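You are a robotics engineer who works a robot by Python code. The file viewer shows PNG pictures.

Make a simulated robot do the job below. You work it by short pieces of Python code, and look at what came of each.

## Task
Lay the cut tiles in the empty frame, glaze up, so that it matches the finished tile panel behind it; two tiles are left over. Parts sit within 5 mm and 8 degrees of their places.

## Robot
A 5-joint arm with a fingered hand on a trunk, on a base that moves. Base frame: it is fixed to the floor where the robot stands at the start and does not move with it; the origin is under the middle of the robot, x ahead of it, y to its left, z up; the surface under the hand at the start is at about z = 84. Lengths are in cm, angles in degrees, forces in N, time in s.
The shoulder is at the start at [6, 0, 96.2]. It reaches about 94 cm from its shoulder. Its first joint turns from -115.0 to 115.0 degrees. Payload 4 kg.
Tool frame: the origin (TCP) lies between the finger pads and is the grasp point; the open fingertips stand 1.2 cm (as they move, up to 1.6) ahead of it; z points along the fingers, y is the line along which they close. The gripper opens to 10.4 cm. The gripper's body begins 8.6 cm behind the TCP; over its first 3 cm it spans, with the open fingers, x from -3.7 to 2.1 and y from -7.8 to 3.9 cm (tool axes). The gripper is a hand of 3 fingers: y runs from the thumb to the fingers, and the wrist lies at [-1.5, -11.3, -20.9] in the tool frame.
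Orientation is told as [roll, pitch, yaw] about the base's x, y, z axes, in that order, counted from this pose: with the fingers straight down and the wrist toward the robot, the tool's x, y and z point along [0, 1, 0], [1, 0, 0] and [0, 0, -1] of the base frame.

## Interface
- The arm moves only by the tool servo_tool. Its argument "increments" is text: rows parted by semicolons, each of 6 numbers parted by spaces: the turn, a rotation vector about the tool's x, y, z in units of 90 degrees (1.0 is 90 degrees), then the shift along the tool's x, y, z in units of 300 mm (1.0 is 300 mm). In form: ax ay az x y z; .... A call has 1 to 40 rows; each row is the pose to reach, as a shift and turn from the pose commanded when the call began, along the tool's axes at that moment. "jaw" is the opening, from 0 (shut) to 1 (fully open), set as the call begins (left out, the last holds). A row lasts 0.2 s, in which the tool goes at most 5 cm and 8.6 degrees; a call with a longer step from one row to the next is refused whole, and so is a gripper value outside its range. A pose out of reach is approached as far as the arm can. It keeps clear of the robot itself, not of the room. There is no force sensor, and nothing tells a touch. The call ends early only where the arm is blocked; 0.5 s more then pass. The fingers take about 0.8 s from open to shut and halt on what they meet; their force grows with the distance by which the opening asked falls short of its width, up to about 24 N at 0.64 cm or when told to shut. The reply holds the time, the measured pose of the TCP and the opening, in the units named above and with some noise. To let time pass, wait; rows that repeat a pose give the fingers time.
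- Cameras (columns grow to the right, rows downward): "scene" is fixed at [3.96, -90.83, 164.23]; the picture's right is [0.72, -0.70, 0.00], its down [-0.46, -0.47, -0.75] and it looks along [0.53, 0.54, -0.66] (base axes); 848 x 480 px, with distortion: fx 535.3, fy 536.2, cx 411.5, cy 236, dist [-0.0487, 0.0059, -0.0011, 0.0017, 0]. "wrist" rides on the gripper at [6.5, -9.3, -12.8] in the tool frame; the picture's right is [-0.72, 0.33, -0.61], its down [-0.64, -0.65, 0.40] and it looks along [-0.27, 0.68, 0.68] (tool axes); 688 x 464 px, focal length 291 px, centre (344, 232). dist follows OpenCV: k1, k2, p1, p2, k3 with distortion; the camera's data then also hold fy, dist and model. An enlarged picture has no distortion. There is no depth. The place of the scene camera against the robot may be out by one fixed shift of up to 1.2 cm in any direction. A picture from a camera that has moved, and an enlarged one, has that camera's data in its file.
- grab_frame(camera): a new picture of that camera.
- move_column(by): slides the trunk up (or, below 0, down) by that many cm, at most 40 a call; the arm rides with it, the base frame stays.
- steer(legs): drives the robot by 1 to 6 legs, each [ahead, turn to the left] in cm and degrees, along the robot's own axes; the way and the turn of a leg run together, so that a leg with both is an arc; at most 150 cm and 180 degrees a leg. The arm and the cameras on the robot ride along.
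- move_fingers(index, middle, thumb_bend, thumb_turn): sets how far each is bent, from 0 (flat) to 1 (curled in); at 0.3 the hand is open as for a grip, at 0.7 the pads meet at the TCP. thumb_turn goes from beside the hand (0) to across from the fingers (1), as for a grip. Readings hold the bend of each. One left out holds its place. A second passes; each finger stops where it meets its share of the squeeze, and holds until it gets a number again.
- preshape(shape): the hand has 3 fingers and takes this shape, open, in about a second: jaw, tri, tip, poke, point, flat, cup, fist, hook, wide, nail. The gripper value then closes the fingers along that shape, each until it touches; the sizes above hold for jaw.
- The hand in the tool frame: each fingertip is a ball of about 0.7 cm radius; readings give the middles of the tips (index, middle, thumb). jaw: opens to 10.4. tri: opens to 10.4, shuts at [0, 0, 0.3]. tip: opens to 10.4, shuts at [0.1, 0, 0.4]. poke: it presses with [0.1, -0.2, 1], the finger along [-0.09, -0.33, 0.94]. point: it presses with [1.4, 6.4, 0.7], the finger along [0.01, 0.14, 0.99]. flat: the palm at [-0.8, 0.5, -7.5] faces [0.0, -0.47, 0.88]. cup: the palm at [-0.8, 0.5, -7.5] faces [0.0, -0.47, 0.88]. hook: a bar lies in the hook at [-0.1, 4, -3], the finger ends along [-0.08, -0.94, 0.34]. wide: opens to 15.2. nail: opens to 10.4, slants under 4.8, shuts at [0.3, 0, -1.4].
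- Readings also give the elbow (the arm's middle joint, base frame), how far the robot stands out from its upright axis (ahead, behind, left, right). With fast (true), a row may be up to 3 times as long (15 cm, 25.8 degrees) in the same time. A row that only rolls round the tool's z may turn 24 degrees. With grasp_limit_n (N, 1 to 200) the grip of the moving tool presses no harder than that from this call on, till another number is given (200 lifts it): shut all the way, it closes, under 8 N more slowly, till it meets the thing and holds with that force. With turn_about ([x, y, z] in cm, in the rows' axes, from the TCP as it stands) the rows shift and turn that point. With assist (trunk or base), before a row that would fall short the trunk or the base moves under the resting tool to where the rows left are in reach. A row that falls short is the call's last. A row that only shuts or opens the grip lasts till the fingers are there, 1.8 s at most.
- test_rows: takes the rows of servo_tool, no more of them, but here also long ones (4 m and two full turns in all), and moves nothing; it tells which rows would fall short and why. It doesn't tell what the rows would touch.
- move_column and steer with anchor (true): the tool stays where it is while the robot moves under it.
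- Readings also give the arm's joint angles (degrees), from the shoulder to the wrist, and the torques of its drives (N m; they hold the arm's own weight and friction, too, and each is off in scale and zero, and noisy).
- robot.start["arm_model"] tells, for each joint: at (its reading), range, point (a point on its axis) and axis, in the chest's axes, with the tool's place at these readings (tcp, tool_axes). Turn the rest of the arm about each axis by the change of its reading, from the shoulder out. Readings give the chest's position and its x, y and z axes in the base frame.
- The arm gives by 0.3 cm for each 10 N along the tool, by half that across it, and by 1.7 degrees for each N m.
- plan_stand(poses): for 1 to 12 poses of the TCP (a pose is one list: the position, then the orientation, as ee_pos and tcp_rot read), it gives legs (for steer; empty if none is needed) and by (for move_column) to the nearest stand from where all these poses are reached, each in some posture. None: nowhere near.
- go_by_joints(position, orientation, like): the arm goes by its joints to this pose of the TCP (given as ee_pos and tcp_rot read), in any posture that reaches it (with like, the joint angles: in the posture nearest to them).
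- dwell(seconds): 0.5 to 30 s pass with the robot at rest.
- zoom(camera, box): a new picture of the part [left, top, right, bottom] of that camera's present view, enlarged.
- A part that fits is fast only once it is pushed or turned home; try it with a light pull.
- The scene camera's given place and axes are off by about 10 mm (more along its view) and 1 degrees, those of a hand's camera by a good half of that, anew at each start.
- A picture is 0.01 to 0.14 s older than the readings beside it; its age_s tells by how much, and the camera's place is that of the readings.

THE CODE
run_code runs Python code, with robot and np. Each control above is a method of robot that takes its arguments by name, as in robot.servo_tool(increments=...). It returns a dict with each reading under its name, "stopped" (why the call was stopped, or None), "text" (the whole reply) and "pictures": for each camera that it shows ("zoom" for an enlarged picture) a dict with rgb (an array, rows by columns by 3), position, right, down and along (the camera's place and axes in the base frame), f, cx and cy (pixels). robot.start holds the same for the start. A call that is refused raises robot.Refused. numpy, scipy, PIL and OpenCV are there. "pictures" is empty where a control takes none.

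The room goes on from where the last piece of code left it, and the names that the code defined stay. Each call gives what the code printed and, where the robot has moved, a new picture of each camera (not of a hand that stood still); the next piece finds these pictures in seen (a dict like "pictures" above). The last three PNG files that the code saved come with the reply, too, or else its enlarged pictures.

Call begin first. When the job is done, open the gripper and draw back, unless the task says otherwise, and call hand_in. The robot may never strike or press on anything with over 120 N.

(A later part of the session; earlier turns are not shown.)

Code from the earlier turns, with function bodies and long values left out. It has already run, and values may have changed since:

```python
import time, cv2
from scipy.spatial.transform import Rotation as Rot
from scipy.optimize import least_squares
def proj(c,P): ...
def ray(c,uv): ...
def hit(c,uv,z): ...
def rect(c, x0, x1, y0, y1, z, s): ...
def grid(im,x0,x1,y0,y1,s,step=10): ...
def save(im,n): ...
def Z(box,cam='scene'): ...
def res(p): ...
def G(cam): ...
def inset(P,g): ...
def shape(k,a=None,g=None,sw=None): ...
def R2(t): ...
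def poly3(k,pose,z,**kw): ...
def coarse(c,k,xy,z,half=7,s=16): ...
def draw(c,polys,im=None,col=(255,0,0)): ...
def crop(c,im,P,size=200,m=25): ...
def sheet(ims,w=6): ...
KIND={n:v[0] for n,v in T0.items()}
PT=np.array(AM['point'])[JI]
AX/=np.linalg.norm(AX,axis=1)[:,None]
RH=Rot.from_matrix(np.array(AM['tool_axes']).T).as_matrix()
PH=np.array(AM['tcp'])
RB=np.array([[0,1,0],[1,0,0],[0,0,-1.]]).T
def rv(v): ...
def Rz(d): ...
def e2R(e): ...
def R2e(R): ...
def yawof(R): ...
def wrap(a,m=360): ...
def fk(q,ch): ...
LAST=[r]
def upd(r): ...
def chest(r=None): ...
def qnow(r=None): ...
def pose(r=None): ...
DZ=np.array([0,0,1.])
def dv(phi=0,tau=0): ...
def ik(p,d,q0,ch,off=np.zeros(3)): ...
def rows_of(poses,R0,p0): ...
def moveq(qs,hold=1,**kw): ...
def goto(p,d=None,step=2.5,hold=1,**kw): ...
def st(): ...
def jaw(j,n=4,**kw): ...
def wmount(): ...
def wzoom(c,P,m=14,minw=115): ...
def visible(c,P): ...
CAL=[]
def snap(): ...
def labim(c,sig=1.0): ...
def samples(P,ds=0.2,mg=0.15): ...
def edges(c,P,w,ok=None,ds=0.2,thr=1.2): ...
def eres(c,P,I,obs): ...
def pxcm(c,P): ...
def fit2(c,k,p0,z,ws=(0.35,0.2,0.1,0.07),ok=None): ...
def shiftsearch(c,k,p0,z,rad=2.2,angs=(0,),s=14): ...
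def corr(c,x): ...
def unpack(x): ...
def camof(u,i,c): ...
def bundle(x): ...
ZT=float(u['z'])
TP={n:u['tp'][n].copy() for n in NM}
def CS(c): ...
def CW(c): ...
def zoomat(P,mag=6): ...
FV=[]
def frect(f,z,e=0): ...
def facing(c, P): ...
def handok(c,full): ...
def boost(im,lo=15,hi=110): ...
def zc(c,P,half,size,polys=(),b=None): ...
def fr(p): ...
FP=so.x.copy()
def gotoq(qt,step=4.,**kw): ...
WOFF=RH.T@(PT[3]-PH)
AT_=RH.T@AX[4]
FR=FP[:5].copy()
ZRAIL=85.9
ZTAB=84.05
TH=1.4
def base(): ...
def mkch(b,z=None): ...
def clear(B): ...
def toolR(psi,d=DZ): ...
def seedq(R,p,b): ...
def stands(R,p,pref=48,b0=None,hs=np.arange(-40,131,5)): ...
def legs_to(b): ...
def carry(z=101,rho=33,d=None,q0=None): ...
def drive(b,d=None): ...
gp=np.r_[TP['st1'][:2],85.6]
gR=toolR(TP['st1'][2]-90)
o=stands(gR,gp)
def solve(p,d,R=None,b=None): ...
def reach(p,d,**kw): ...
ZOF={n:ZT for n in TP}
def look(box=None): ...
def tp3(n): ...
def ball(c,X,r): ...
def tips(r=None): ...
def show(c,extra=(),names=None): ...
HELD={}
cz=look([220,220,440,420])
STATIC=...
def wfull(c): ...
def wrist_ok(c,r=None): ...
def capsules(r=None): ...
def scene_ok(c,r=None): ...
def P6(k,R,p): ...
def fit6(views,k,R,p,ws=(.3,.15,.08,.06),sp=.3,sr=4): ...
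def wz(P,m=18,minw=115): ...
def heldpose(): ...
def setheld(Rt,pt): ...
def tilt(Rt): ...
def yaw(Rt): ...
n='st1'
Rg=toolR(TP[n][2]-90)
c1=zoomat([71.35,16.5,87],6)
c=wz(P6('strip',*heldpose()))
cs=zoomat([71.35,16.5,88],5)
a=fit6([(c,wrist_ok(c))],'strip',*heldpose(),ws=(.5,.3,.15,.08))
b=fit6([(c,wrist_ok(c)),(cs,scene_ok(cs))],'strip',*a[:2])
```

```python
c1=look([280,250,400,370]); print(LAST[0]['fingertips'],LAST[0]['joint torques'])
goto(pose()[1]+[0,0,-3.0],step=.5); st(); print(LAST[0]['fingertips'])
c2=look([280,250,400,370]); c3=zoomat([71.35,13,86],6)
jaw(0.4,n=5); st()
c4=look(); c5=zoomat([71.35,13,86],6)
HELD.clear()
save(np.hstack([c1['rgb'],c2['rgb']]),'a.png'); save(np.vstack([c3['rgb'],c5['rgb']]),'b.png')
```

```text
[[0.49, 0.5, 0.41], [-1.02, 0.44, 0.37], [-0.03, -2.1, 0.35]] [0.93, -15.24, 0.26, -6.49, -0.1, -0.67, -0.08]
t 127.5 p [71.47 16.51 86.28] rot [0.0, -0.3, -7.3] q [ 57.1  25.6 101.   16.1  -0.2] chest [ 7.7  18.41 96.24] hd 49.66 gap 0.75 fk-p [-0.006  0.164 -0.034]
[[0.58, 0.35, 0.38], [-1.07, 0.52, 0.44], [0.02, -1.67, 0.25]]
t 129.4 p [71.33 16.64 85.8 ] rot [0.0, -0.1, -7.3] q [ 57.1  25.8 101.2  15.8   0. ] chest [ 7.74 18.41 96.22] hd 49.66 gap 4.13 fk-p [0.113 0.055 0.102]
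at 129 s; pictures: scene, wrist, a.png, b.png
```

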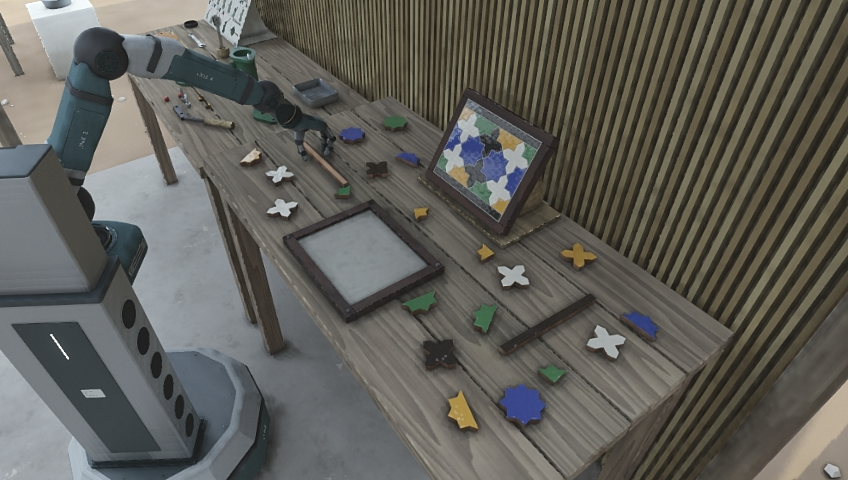

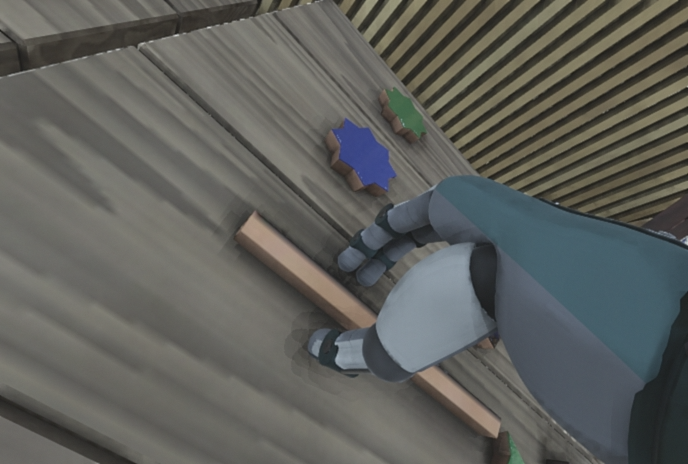

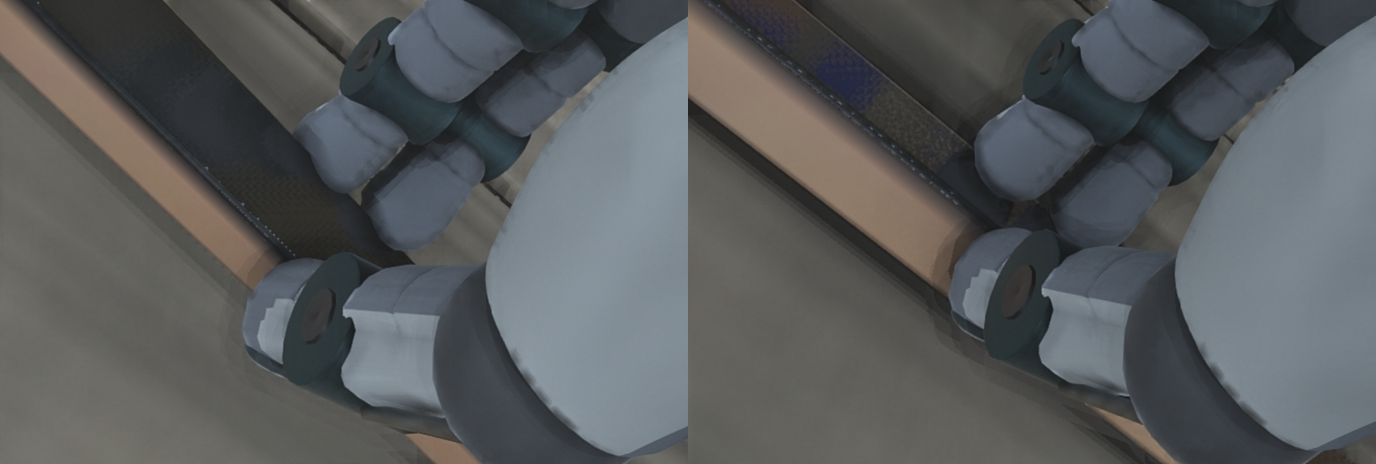

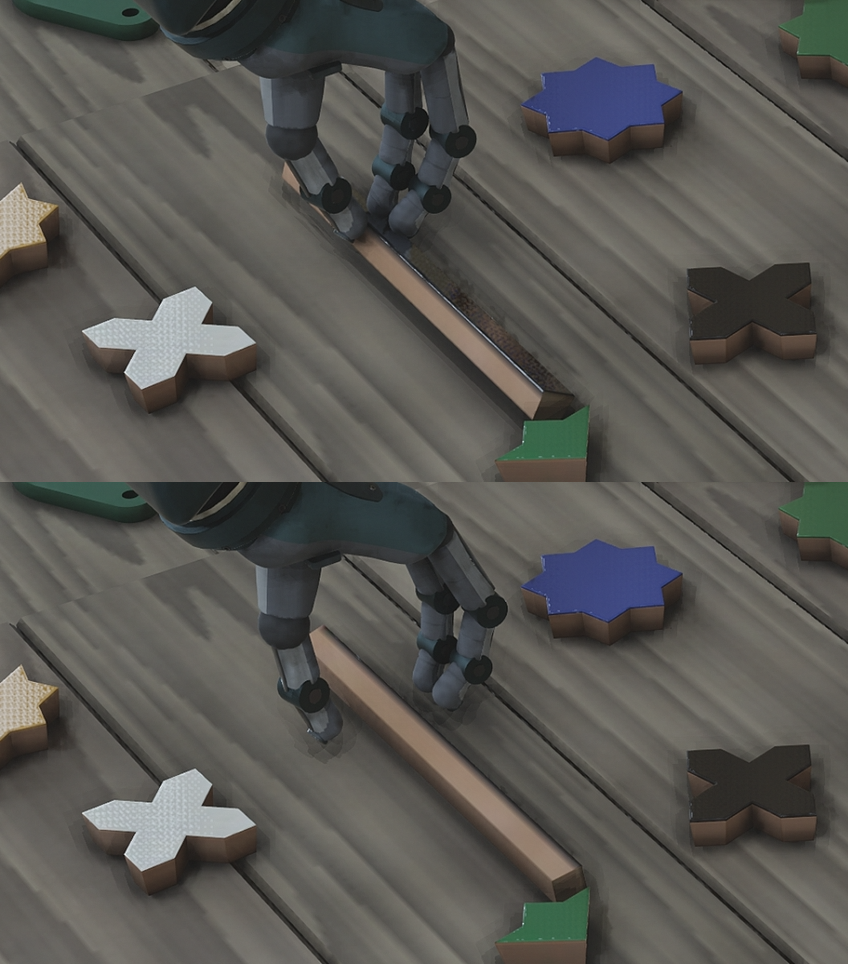

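```python
Ms=[]
for r_,c in [(cl['r'],CW(cl['full'])) for cl in CAL]+[(v[0],v[1]) for v in FV]:
    R,p=pose(r_); Ms.append((R.T@np.array([c['right'],c['down'],c['along']]).T,R.T@(c['position']-p)))
MR=Rot.from_matrix([m[0] for m in Ms]).mean().as_matrix(); MP=np.mean([m[1] for m in Ms],0); print(MP,np.std([m[1] for m in Ms],0))
def cam2tool(c):
    R=np.array([c['right'],c['down'],c['along']]).T@MR.T; return R,c['position']-R@MP
def withpose(c,ref):
    d=dict(c)
    for k in ('position','right','down','along'): d[k]=ref[k]
    return d
def localize(skip=(),maxd=45,nmax=6,verbose=False):
    """wrist camera pose refined on the tiles that lie at known places"""
    c0=look(); ok=wrist_ok(c0); V=[]
    for n in TP:
        if n==HELD.get('n') or n in skip or n in UNSURE: continue
        P=tp3(n); I,Tt=samples(P); X=P[I]+(np.roll(P,-1,0)-P)[I]*Tt[:,None]; g=ok(X); dist=np.linalg.norm(X-c0['position'],axis=1)
        if g.sum()>20 and dist[g].mean()<maxd: V.append((dist[g].mean()/np.sqrt(g.mean()),n,X[g]))
    V.sort(key=lambda v:v[0]); V=[(n,withpose(wzoom(c0,X),c0)) for _,n,X in V[:nmax]]
    x=np.zeros(6)
    if not V: return c0,x,[]
    for w in (.3,.15,.08):
        O=[]
        for n,c in V:
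            labim(c); cc=corr(c,x); P=tp3(n); o=wrist_ok(cc)
            O.append((c,P,pxcm(cc,P))+edges(cc,P,max(3,w*pxcm(cc,P)),lambda X,I:o(X)&~hidden(cc,X,n),ds=.25))
        def f(x):
            e=np.concatenate([eres(corr(c,x),P,I,o)/s for c,P,s,I,o in O])/(w/5)
            return np.r_[np.sign(e)*np.sqrt(np.log1p(e*e))*.35,x[:3]/.08,x[3:]/.12]
        x=least_squares(f,x).x
    return corr(c0,x),x,[n for n,c in V]
def inpoly(Q,P,m=0):
    P=np.ascontiguousarray(P[:,:2],np.float32); return np.array([cv2.pointPolygonTest(P,(float(a),float(b)),True)>-m for a,b in Q[:,:2]],bool)
def hidden(c,X,n=None):
    if not HELD.get('n') or 'R' not in HELD: return np.zeros(len(X),bool)
    Rt,pt=heldpose(); P=P6(KIND[HELD['n']],Rt,pt); U=proj(c,X); m=.25*pxcm(c,P)
    return inpoly(U,proj(c,P),m)|inpoly(U,proj(c,P-Rt[:,2]*.7),m)|inpoly(U,proj(c,P-Rt[:,2]*TH),m)
UNSURE={'st1','qg1'}
for k in range(3):
    goto([71.3,16.6+k*.3,88.5+k*.2],DZ)
    c,x,names=localize(); R,p=cam2tool(c); print(pose()[1],p,x,names)
def side(p):
    L=11.95; P=np.array([(-L,.7,ZTAB),(L,.7,ZTAB),(L,-.7,ZTAB+1.7),(-L,-.7,ZTAB+1.7)]); P[:,:2]=P[:,:2]@R2(p[2]).T+p[:2]; return P
cs=zoomat([71,12,85],5); cw=withpose(look([200,160,560,464]),c); ps=np.array([71.2,12.3,80.])
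for w in (.8,.4,.2,.1):
    O=[(cc,)+edges(cc,side(ps),w*pxcm(cc,side(ps)),lambda X,I:ok(X)&(I%2==0)) for cc,ok in [(cs,scene_ok(cs)),(cw,wrist_ok(cw))]]
    ps=least_squares(lambda p:np.r_[np.concatenate([eres(cc,side(p),I,o)/pxcm(cc,side(p)) for cc,I,o in O]),.01*(p[1]-12.3)],ps,loss='cauchy',f_scale=w/4).x
print(ps)
save(show(cs,[side(ps)]),'a.png'); save(show(cw,[side(ps)]),'b.png')
```

```text
[  7.369  -9.101 -13.326] [0.102 0.086 0.107]
[71.32 16.54 88.55] [71.366 16.569 88.571] [ 0.021  0.041 -0.001 -0.01  -0.013 -0.027] ['sb1', 'sg']
[71.34 16.86 88.66] [71.29  16.938 88.757] [ 0.087  0.048  0.089 -0.035 -0.05  -0.066] ['sb1', 'sg']
[71.19 17.15 89.  ] [71.264 17.163 88.97 ] [ 0.028  0.025 -0.016 -0.011  0.062  0.073] ['sb1', 'sg']
[89.878 11.933 79.656]
at 131 s; pictures: scene, wrist, a.png, b.png
```

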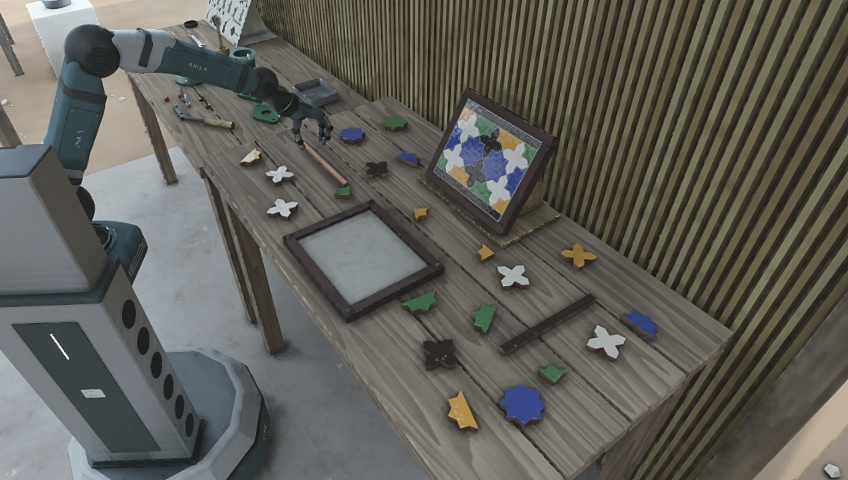

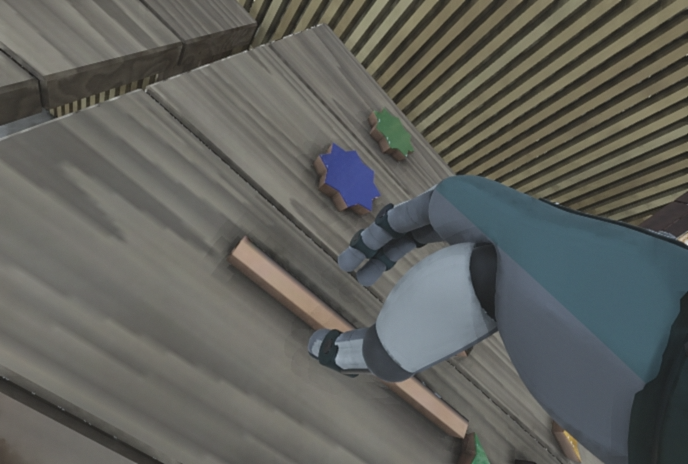

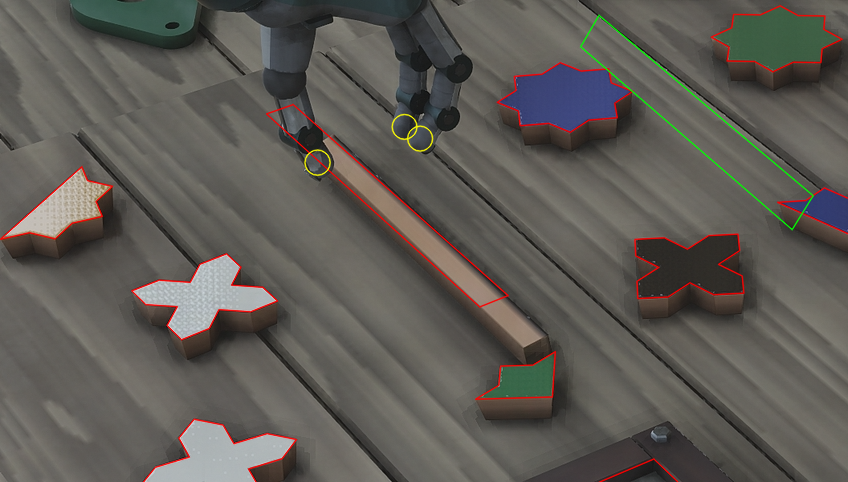

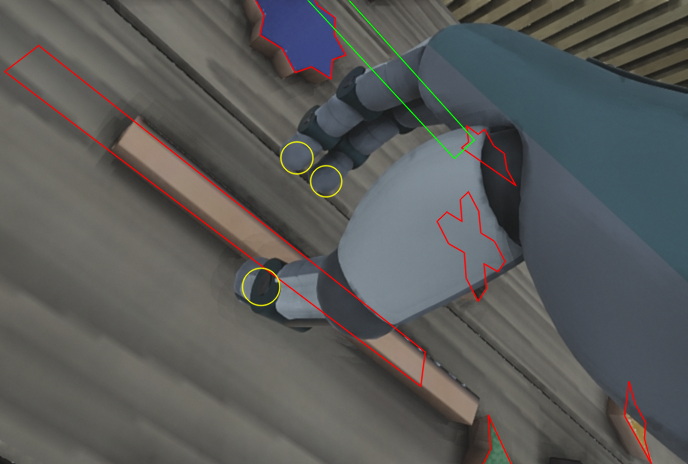

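```python
zt=ZTAB+1.7
pts=[hit(cs,[523,342],zt),hit(cs,[545,333],zt),hit(cs,[527,364],ZTAB),hit(cw,[137,118],zt),hit(cw,[127,139],zt),hit(cw,[115,146],ZTAB),hit(cw,[478,402],zt),hit(cw,[474,423],zt)]
print(np.array(pts))
def fit2(c,k,p0,z,ws=(0.35,0.2,0.1,0.07),ok=None):
    p=np.array(p0,float)
    for w in ws:
        P=poly3(k,p,z); s=pxcm(c,P); I,obs=edges(c,P,max(2.5,w*s),ok)
        so=least_squares(lambda x:eres(c,poly3(k,p+x*[w,w,w*15],z),I,obs)/s,np.zeros(3),loss='cauchy',f_scale=w/4); p=p+so.x*[w,w,w*15]
    return p,I,obs,np.mean(np.abs(so.fun)<0.025)
print(fit2(cs,'quart',TP['qg1'],ZT)[::3],TP['qg1'])
eR=(pts[6]+pts[7])/2; eL=(pts[3]+pts[4])/2; mid=(eR+eL)/2; ax=(eL-eR)/np.linalg.norm(eL-eR); far=np.array([ax[1],-ax[0],0]); print(mid,ax,far,np.linalg.norm(eL-eR))
jaw(0.7); print(LAST[0]['fingertips'])
```

```text
[[68.419  0.318 85.75 ]
 [69.72   0.152 85.75 ]
 [68.73   0.607 84.05 ]
 [73.113 23.671 85.75 ]
 [72.057 23.566 85.75 ]
 [72.392 23.632 84.05 ]
 [69.586  0.347 85.75 ]
 [68.505  0.747 85.75 ]]
(array([66.848, -3.987, 49.081]), np.float64(0.9482758620689655)) [66.849 -4.006 48.862]
[70.815 12.083 85.75 ] [0.152 0.988 0.   ] [ 0.988 -0.152  0.   ] 23.341332071890996
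[[0.51, 4.19, 0.44], [-1.0, 4.31, 0.43], [0.02, -4.49, 0.31]]
at 133 s; pictures: scene, wrist
```

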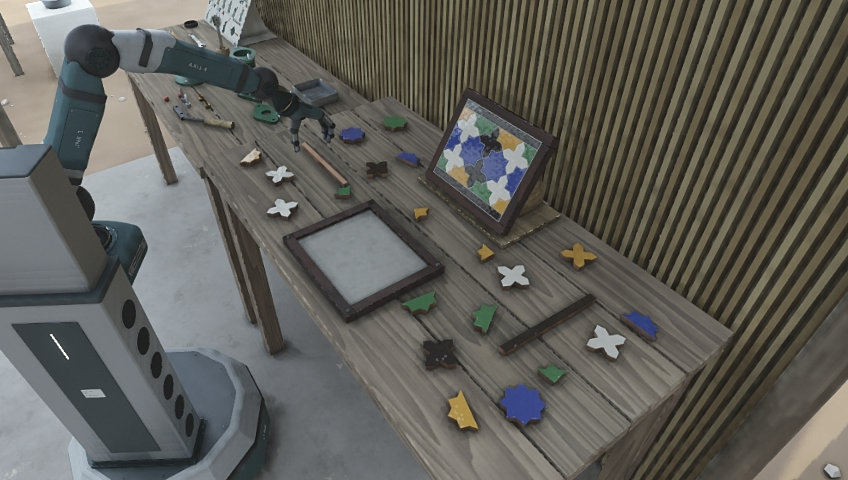

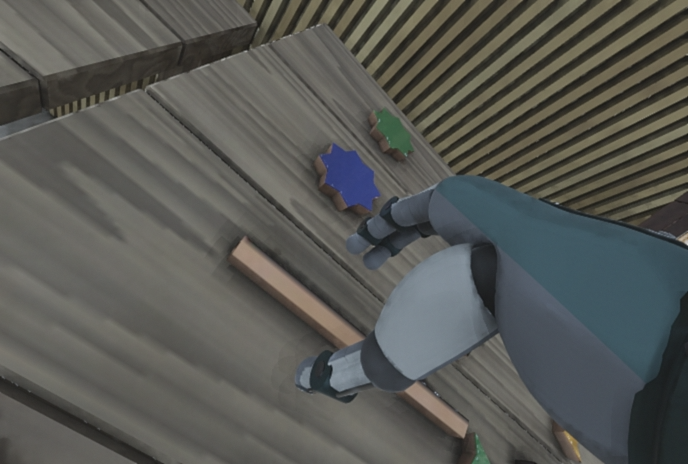

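```python
cs=zoomat([69,0.4,85],6); a,d=zc(cs,np.array([69,0.4,85]),55,660,b=(20,170))
cw=look([190,215,305,292]); cw2=look([420,390,535,464])
cs2=zoomat([59,-69,85],6); P=tp3('qg2'); b,d2=zc(cs2,P.mean(0),110,660,[P,poly3('quart',TP['qg2'],ZTAB)],b=(20,170))
save(np.hstack([a,b]),'a.png'); save(np.hstack([cw['rgb'],cw2['rgb']]),'b.png')
```

```text
at 133 s; pictures: a.png, b.png
```

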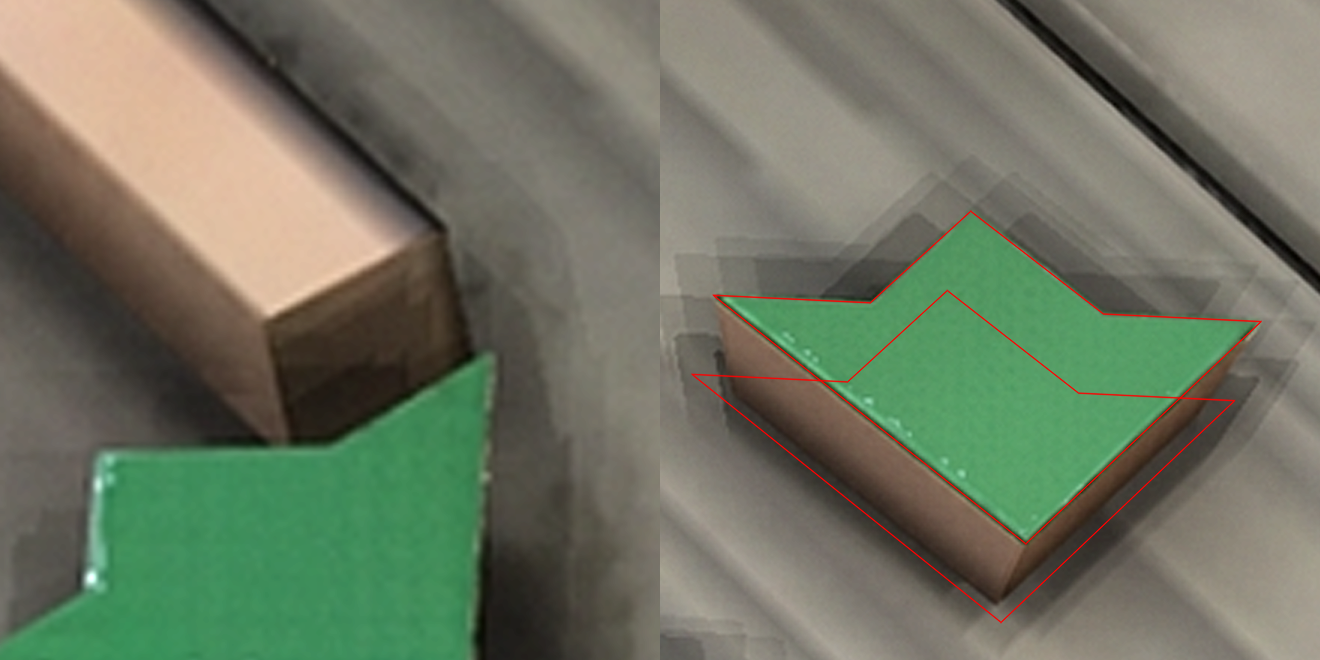

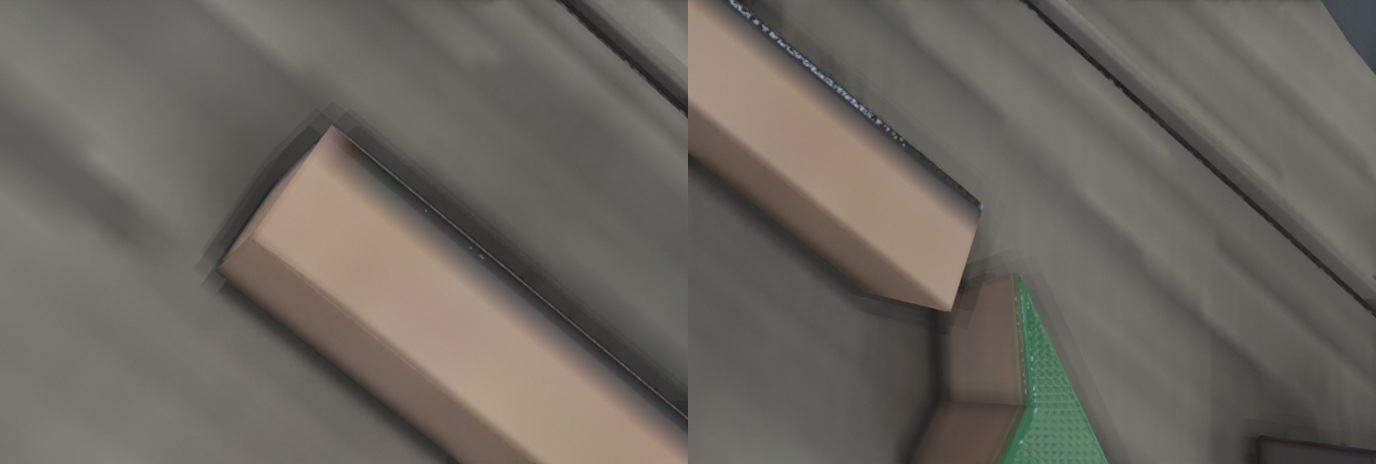

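```python
UNSURE={'st1'}
EST={}
def fix(vis=True,**kw):
    if vis:
        c,x,names=localize(**kw); R,p=cam2tool(c); Rm,pm=pose()
        if len(names)==0: p=(p+pm)/2
        EST.update(R=R,p=p,c=c,names=names,x=x)
    else: R,p=pose(); EST.update(R=R,p=p)
    return EST['R'],EST['p']
def path(pts,d=None,off=np.zeros(3),step=.5,hold=2,**kw):
    """move the tool point off through pts, counted from the estimate EST"""
    ch=chest(); q=qnow(); R0,p0=fk(q,ch); off=np.asarray(off,float)
    d0=EST['R'].T@[0,0,-1.]; df=R0.T@[0,0,-1.]; dd=(d0 if d is None else np.asarray(d)/np.linalg.norm(d))-d0
    x0=EST['p']+EST['R']@off; xs=[]; a=x0
    for b in pts:
        b=np.asarray(b,float); n=int(max(1,np.ceil(np.linalg.norm(b-a)/step),np.ceil(np.linalg.norm(dd)/np.radians(3)/len(pts)))); xs+=[a+(b-a)*i/n for i in range(1,n+1)]; a=b
    assert len(xs)+hold<=40,len(xs)
    qs=[]
    for i,x in enumerate(xs):
        di=df+dd*(i+1)/len(xs); q,e=ik(p0+R0@off+x-x0,di/np.linalg.norm(di),q,ch,off); assert e<.05,('unreachable',q,e); qs.append(q)
    R1,p1=fk(q,ch); r=moveq(qs,hold,**kw)
    EST['R']=R1@R0.T@EST['R']; EST['p']=xs[-1]-EST['R']@off
    return r
goto([68,12,89],DZ); fix(); print(EST['names'])
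for dp in [(0,0,-1),(0,0,-.2),(0,0,.2),(.2,0,0),(-.2,0,0),(0,.1,0),(0,.1,0),(0,-.1,0),(0,-.1,0),(0,0,0),(0,0,1),(2,0,0)]:
    p0=EST['p'].copy(); r0=pose()[1]; path([p0+dp]); fix(); print(dp,'seen',EST['p']-p0,'read',pose()[1]-r0,'rot',R2e(EST['R']))
```

```text
['cw1', 'sb1', 'qg1', 'sg']
(0, 0, -1) seen [-0.106 -0.055 -0.949] read [-0.12 -0.03 -1.  ] rot [  0.087   0.057 -12.42 ]
(0, 0, -0.2) seen [ 0.019 -0.004 -0.217] read [-0.1  -0.09 -0.23] rot [  0.068   0.045 -12.428]
(0, 0, 0.2) seen [-0.054 -0.008  0.23 ] read [0.17 0.07 0.26] rot [  0.082   0.066 -12.446]
(0.2, 0, 0) seen [ 0.217 -0.06   0.008] read [ 0.08 -0.17 -0.01] rot [  0.079   0.07  -12.443]
(-0.2, 0, 0) seen [-0.214  0.065 -0.019] read [-0.24  0.21  0.04] rot [  0.131   0.112 -12.444]
(0, 0.1, 0) seen [ 0.07   0.064 -0.023] read [ 0.06 -0.03  0.02] rot [  0.079   0.032 -12.409]
(0, 0.1, 0) seen [-0.068  0.066 -0.006] read [-0.13  0.12  0.05] rot [  0.123   0.047 -12.39 ]
(0, -0.1, 0) seen [ 0.073 -0.074  0.001] read [ 0.19 -0.11 -0.12] rot [  0.117   0.069 -12.414]
(0, -0.1, 0) seen [-0.068 -0.073  0.005] read [-0.02 -0.1   0.13] rot [  0.131   0.119 -12.449]
(0, 0, 0) seen [ 0.001  0.    -0.001] read [0. 0. 0.] rot [  0.13   0.12 -12.45]
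(0, 0, 1) seen [-0.067 -0.073  1.001] read [-0.12  0.03  0.74] rot [  0.048   0.076 -12.471]
(2, 0, 0) seen [ 2.082 -0.023  0.02 ] read [1.99 0.01 0.17] rot [  0.174   0.073 -12.344]
at 143 s; pictures: scene, wrist, 307_zoom.png, 308_zoom.png, 309_zoom.png
```

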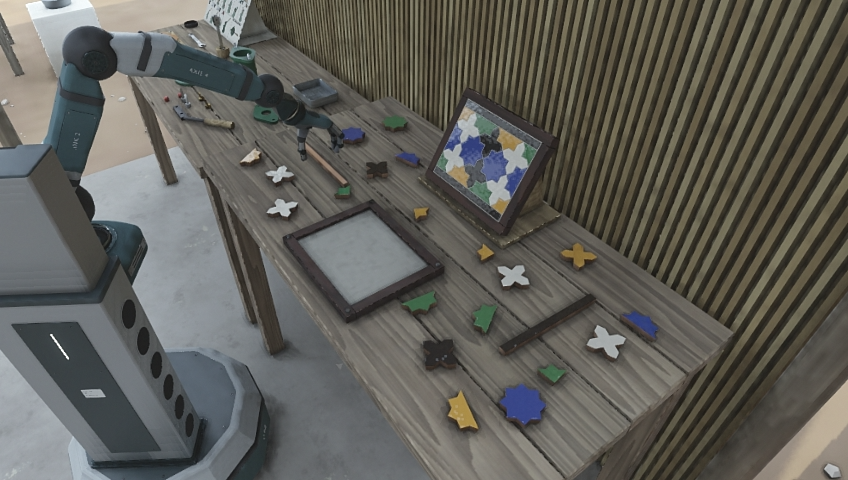

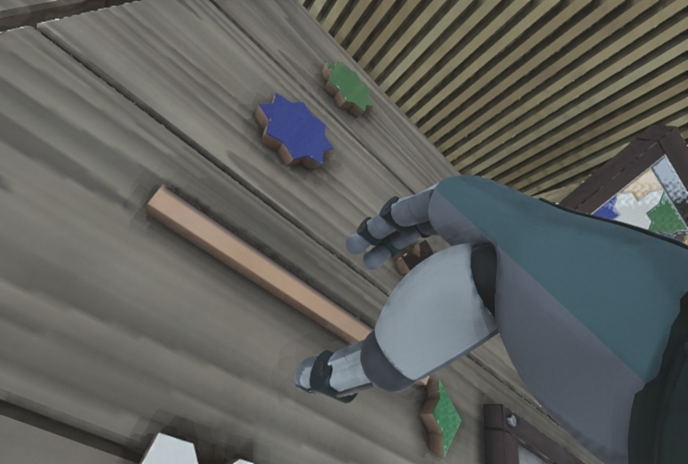

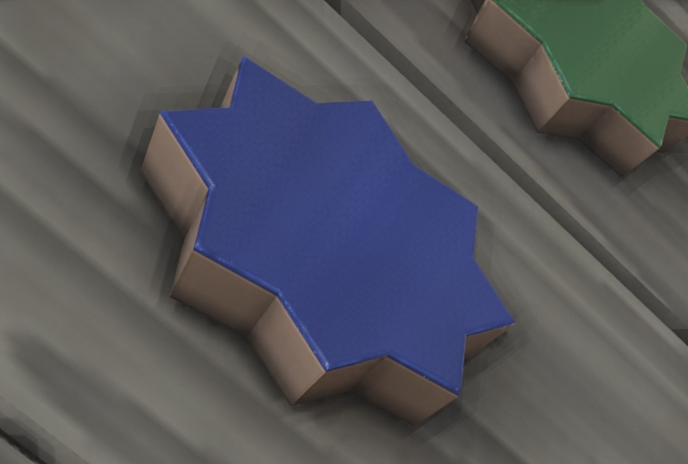

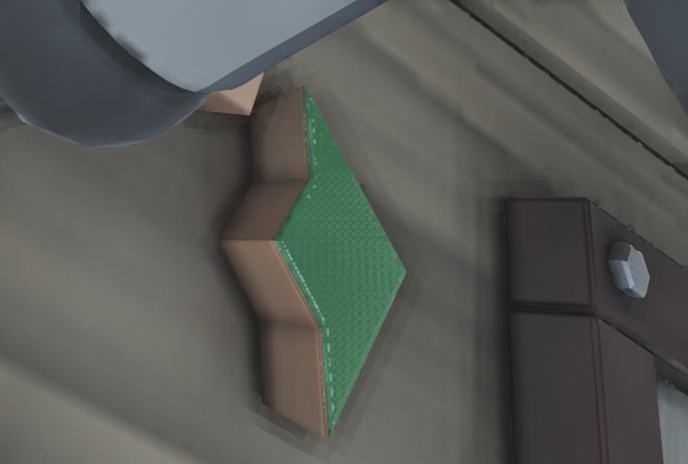

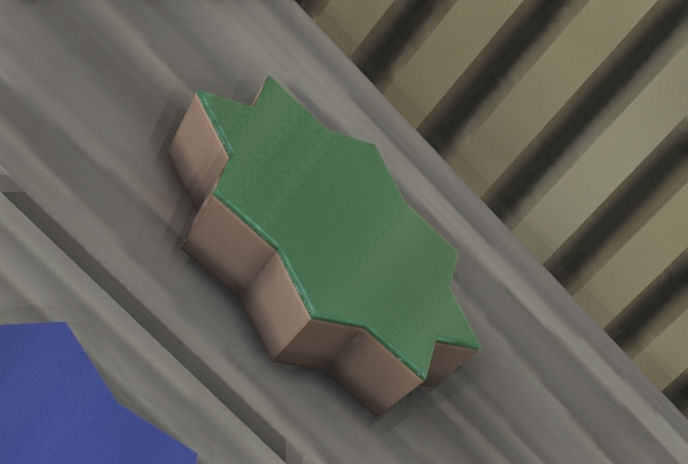

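```python
def blank(): save(np.zeros((8,8,3),np.uint8),'a.png')
ft=np.array(LAST[0]['fingertips']); off=(ft[0]+ft[1])/2
e0=np.r_[(pts[3][:2]+pts[6][:2])/2,ZTAB]; e0[1]=12.0; print(e0)
W=lambda s,h: e0+far*s+[0,0,h]
path([W(1.5,4),W(1.5,1.25)],DZ,off,step=.6); fix(); print(EST['p']+EST['R']@off-W(1.5,1.25))
c1=zoomat([70,6,85],6)
path([W(.8,1.25),W(.45,1.7),W(0,2.1)],DZ,off,step=.15); c2=zoomat([70,6,85],6)
path([W(-.5,2.35),W(-1.0,2.5),W(-1.0,4)],DZ,off,step=.2); c3=zoomat([70,6,85],6)
save(sheet([cv2.resize(c['rgb'],(636,360)) for c in (c1,c2,c3)],2),'a.png')
```

```text
[71.35 12.   84.05]
[-0.11   0.011  0.076]
at 152 s; pictures: scene, wrist, a.png
```

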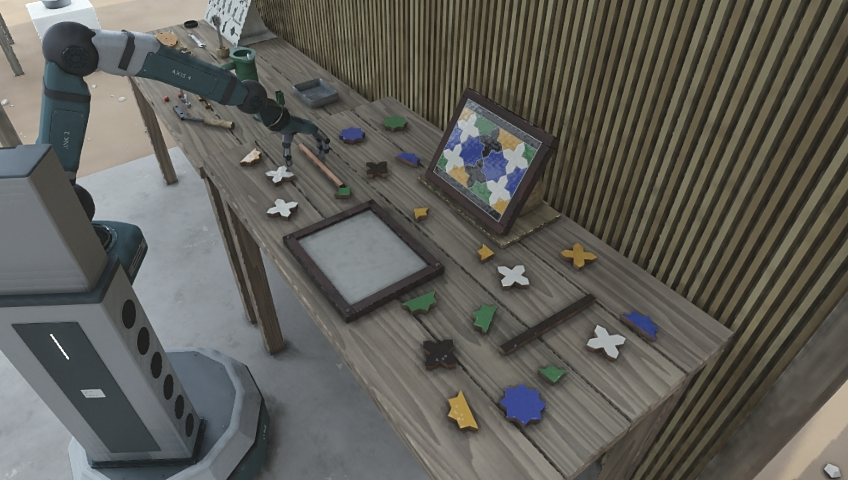

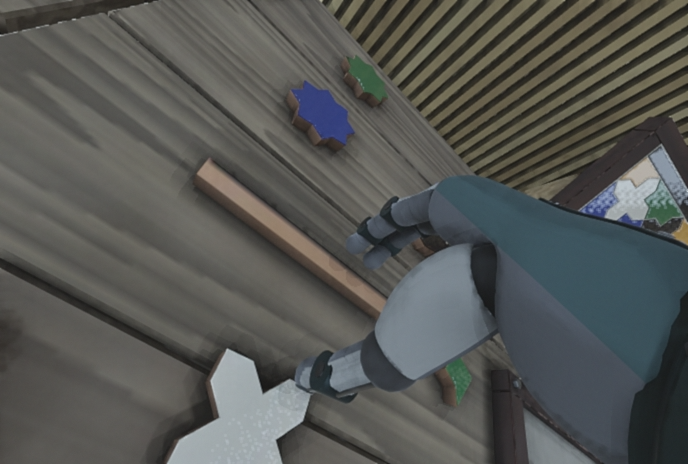

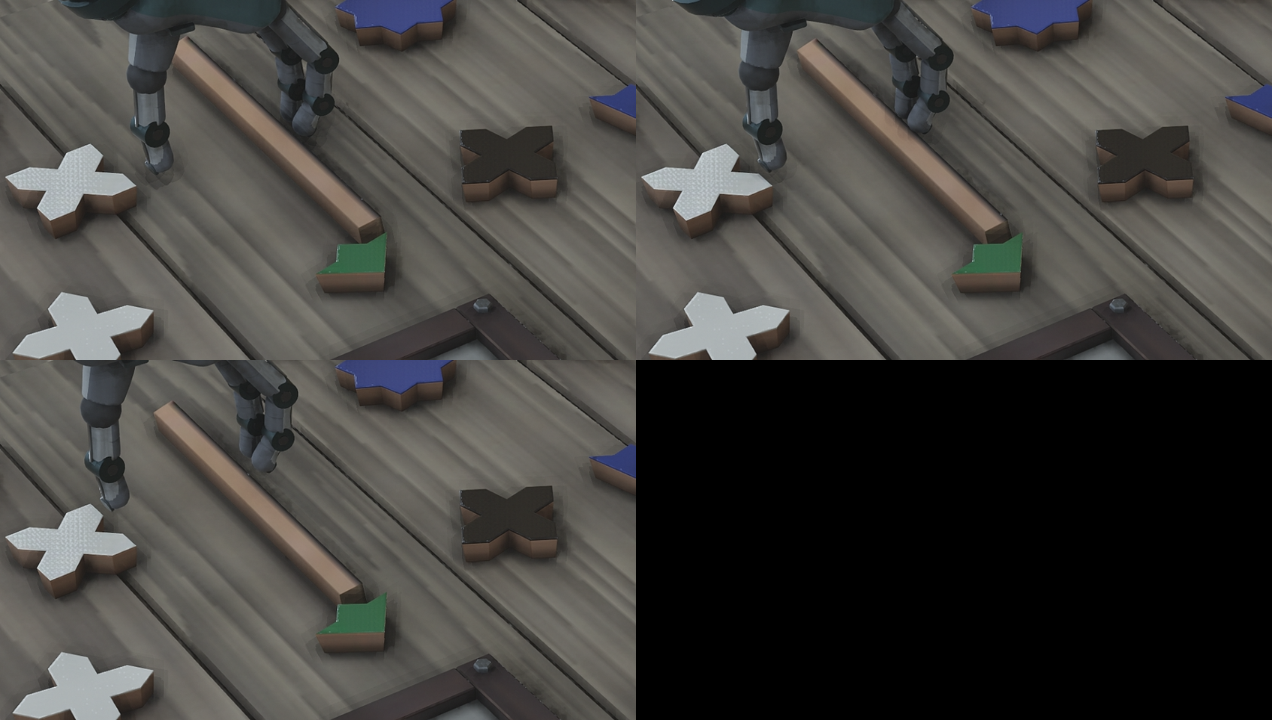

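```python
def sideface(p,a,b):
    (s0,h0,L0),(s1,h1,L1)=a,b
    P=np.array([(-L0,-s0,ZTAB+h0),(L0,-s0,ZTAB+h0),(L1,-s1,ZTAB+h1),(-L1,-s1,ZTAB+h1)]); P[:,:2]=P[:,:2]@R2(p[2]).T+p[:2]; return P
A_,C_,D_=(0,0,11.8),(1.23,1.69,11.95),(-.15,1.41,11.8)
fix(); cw=withpose(look([170,130,500,420]),EST['c']); cs=zoomat([69,12,85],5)
ps=np.array([68.75,12.2,81.5])
for w in (.4,.25,.15,.1):
    P=sideface(ps,D_,C_); O=[(cc,)+edges(cc,P,max(3,w*pxcm(cc,P)),ok) for cc,ok in [(cs,scene_ok(cs)),(cw,wrist_ok(cw))]]
    ps=ps+w*least_squares(lambda x:np.concatenate([eres(cc,sideface(ps+w*x,D_,C_),I,o)/pxcm(cc,P) for cc,I,o in O]),np.zeros(3),loss='cauchy',f_scale=w/4).x
print(ps)
ex=[sideface(ps,D_,C_),sideface(ps,A_,D_)]
save(np.hstack([cv2.resize(show(cs,ex),(816,464)),show(cw,ex)]),'a.png')
```

```text
[69.079 12.256 82.033]
at 152 s; pictures: a.png
```

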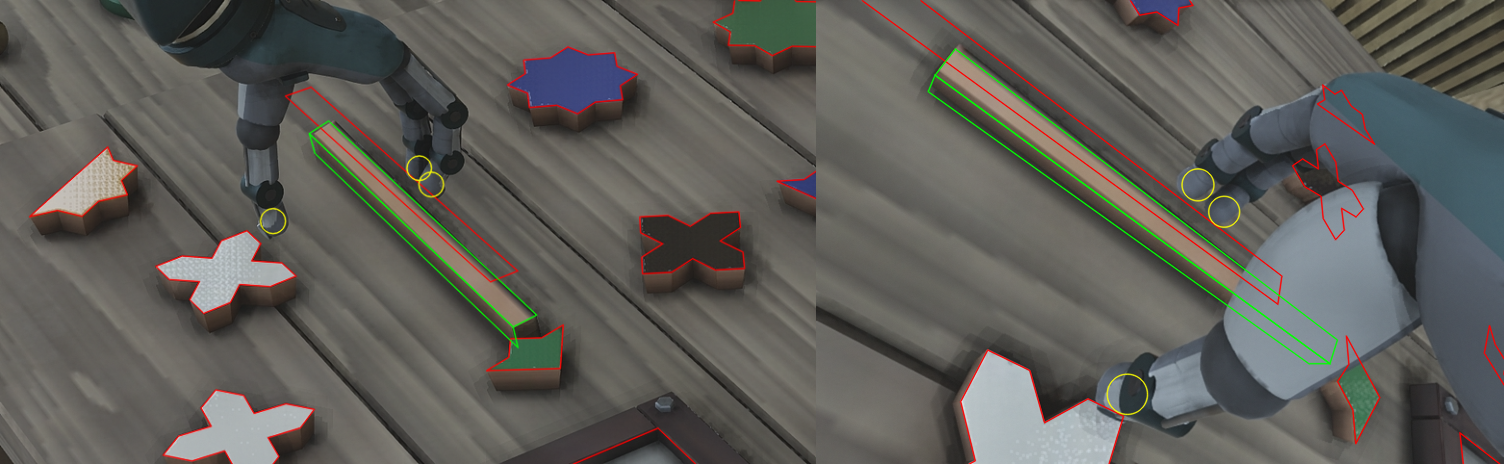

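```python
far=np.r_[R2(ps[2]-90)[:,0],0]; e0=np.r_[ps[:2],ZTAB]
d=dv(0,10); ft=np.array(LAST[0]['fingertips']); off=(ft[0]+ft[1])/2
path([W(-.1,3.6)],d,off); fix()
path([W(-.1,2.6),W(-.1,1.98)],d,off,step=.2); fix(); print(EST['p']+EST['R']@off-W(-.1,1.98),LAST[0]['fingertips'],LAST[0]['joint torques'])
c1=zoomat([70,6,85],6)
path([W(-.6,1.95),W(-1.0,1.85)],d,off,step=.12); c2=zoomat([70,6,85],6); print(LAST[0]['fingertips'],LAST[0]['joint torques'])
path([W(-1.3,1.75),W(-1.7,1.6)],d,off,step=.12); c3=zoomat([70,6,85],6); print(LAST[0]['fingertips'],LAST[0]['joint torques'])
save(sheet([cv2.resize(c['rgb'],(636,360)) for c in (c1,c2,c3)],2),'a.png')
```

```text
[0.143 0.022 0.224] [[0.61, 4.29, 0.4], [-1.13, 4.47, 0.39], [0.02, -4.49, 0.31]] [0.51, -11.59, 0.48, -3.77, -0.13, 0.09, -0.03]
[[0.61, 4.29, 0.4], [-1.13, 4.36, 0.44], [0.02, -4.49, 0.31]] [0.69, -13.18, 0.0, -5.9, -0.08, -0.4, 0.04]
[[0.61, 4.29, 0.4], [-1.13, 4.36, 0.44], [0.02, -4.49, 0.31]] [0.79, -13.01, -0.06, -6.13, -0.07, -0.39, -0.01]
at 160 s; pictures: scene, wrist, a.png
```

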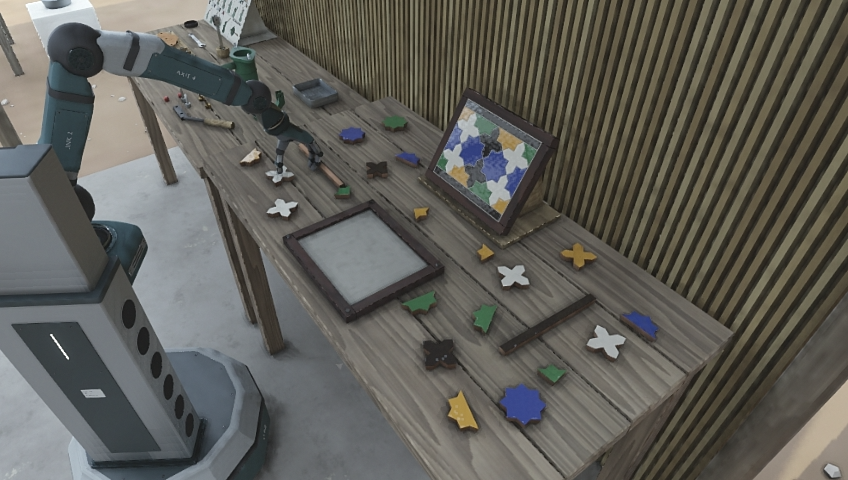

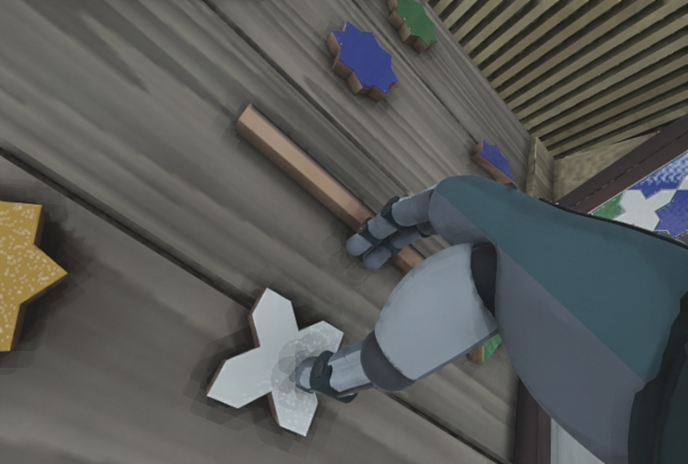

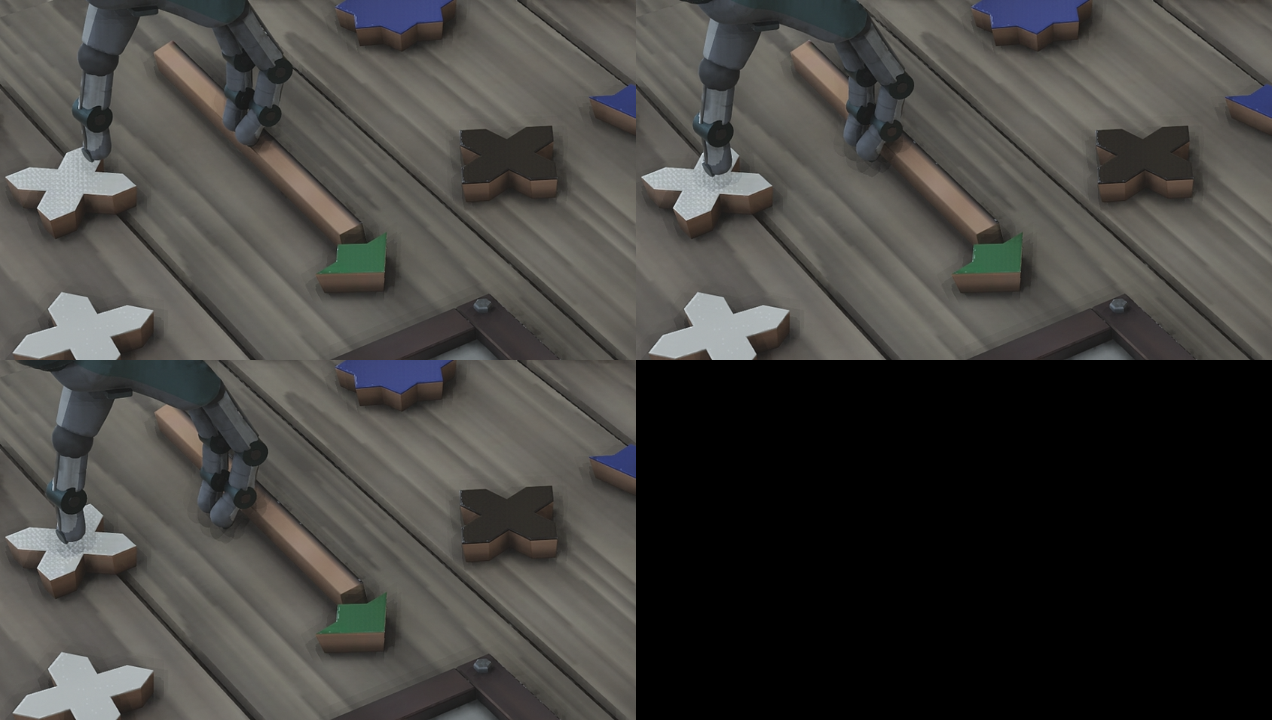

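```python
path([EST['p']+[0,0,6]],DZ,step=1); ims=[]
for sh in ['poke','point']:
    upd(robot.preshape(shape=sh)); print(sh,LAST[0]['fingertips'],LAST[0]['bend'],LAST[0]['finger_gap'])
    c=zoomat(pose()[1]+[2,0,2],6); ims.append(show(c))
save(np.vstack(ims),'a.png')
```

```text
poke [[0.06, 0.65, 0.48], [-0.79, -0.33, -4.65], [1.11, 0.21, -3.81]] [0.67, 0.92, 1.0, 0.95] 0.02
point [[1.33, 5.96, 0.19], [-1.05, -0.77, -5.17], [1.78, 3.28, -2.73]] [0.28, 0.96, 1.0, 0.62] 0.02
at 165 s; pictures: scene, wrist, a.png
```

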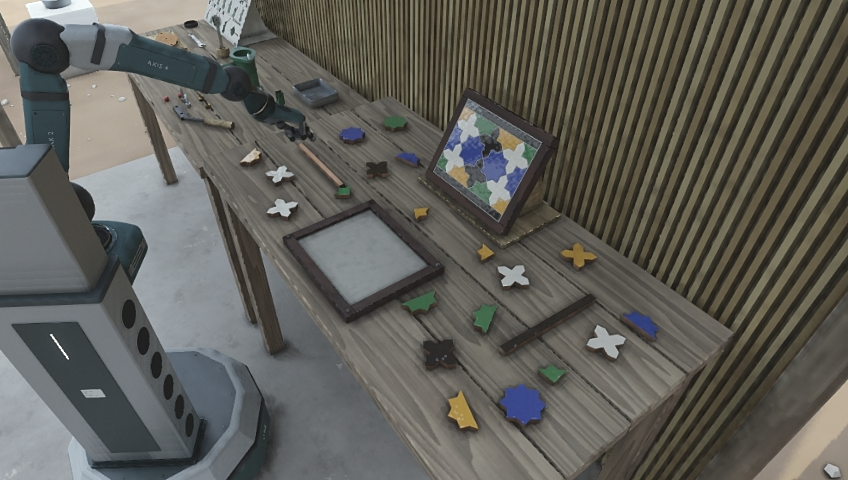

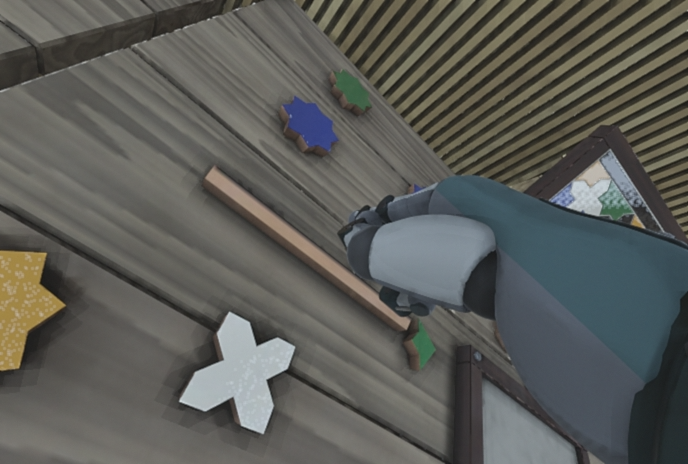

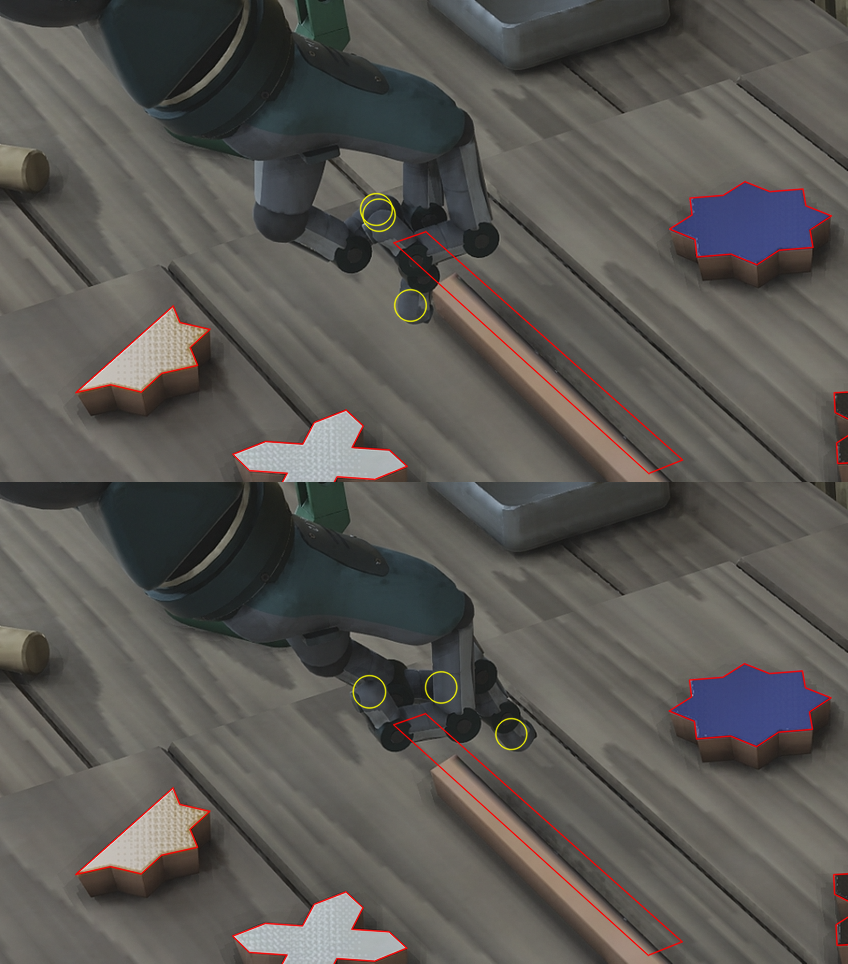

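```python
def fitside(ps):
    fix(); P=sideface(ps,D_,C_); cw=withpose(wzoom(EST['c'],P),EST['c']); cs=zoomat(P.mean(0),5)
    for w in (.4,.25,.15,.1):
        P=sideface(ps,D_,C_); O=[(cc,)+edges(cc,P,max(3,w*pxcm(cc,P)),ok) for cc,ok in [(cs,scene_ok(cs)),(cw,wrist_ok(cw))]]
        ps=ps+w*least_squares(lambda x:np.concatenate([eres(cc,sideface(ps+w*x,D_,C_),I,o)/pxcm(cc,P) for cc,I,o in O]),np.zeros(3),loss='cauchy',f_scale=w/4).x
    return ps
ps=fitside(ps); print(ps)
far=np.r_[R2(ps[2]-90)[:,0],0]; e0=np.r_[ps[:2],ZTAB]
d=dv(0,0); off=np.array(LAST[0]['fingertips'][0])
path([W(.1,3.6)],d,off); fix()
path([W(.1,2.6),W(.1,1.9)],d,off,step=.2); fix(); print(EST['p']+EST['R']@off-W(.1,1.9),LAST[0]['fingertips'],LAST[0]['joint torques'])
c1=zoomat([70,6,85],6)
path([W(-.5,1.9),W(-.9,1.85)],d,off,step=.12); c2=zoomat([70,6,85],6); print(LAST[0]['fingertips'],LAST[0]['joint torques'])
path([W(-1.3,1.72),W(-1.7,1.55)],d,off,step=.12); c3=zoomat([70,6,85],6); print(LAST[0]['fingertips'],LAST[0]['joint torques'])
save(sheet([cv2.resize(c['rgb'],(636,360)) for c in (c1,c2,c3)],2),'a.png')
```

```text
[69.236 12.276 81.228]
[ 0.008 -0.023  0.057] [[1.41, 6.36, -0.09], [-0.98, -0.65, -5.83], [1.8, 3.11, -2.69]] [0.91, -11.88, 0.18, -6.12, -0.11, -0.56, 0.0]
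[[1.36, 6.27, -0.14], [-0.98, -0.65, -5.83], [1.8, 3.11, -2.69]] [0.52, -11.69, 0.24, -6.0, -0.04, -0.59, 0.02]
[[1.36, 6.27, -0.14], [-0.98, -0.65, -5.83], [1.8, 3.11, -2.69]] [0.55, -11.92, 0.04, -5.38, -0.18, -0.57, 0.0]
at 175 s; pictures: scene, wrist, a.png
```

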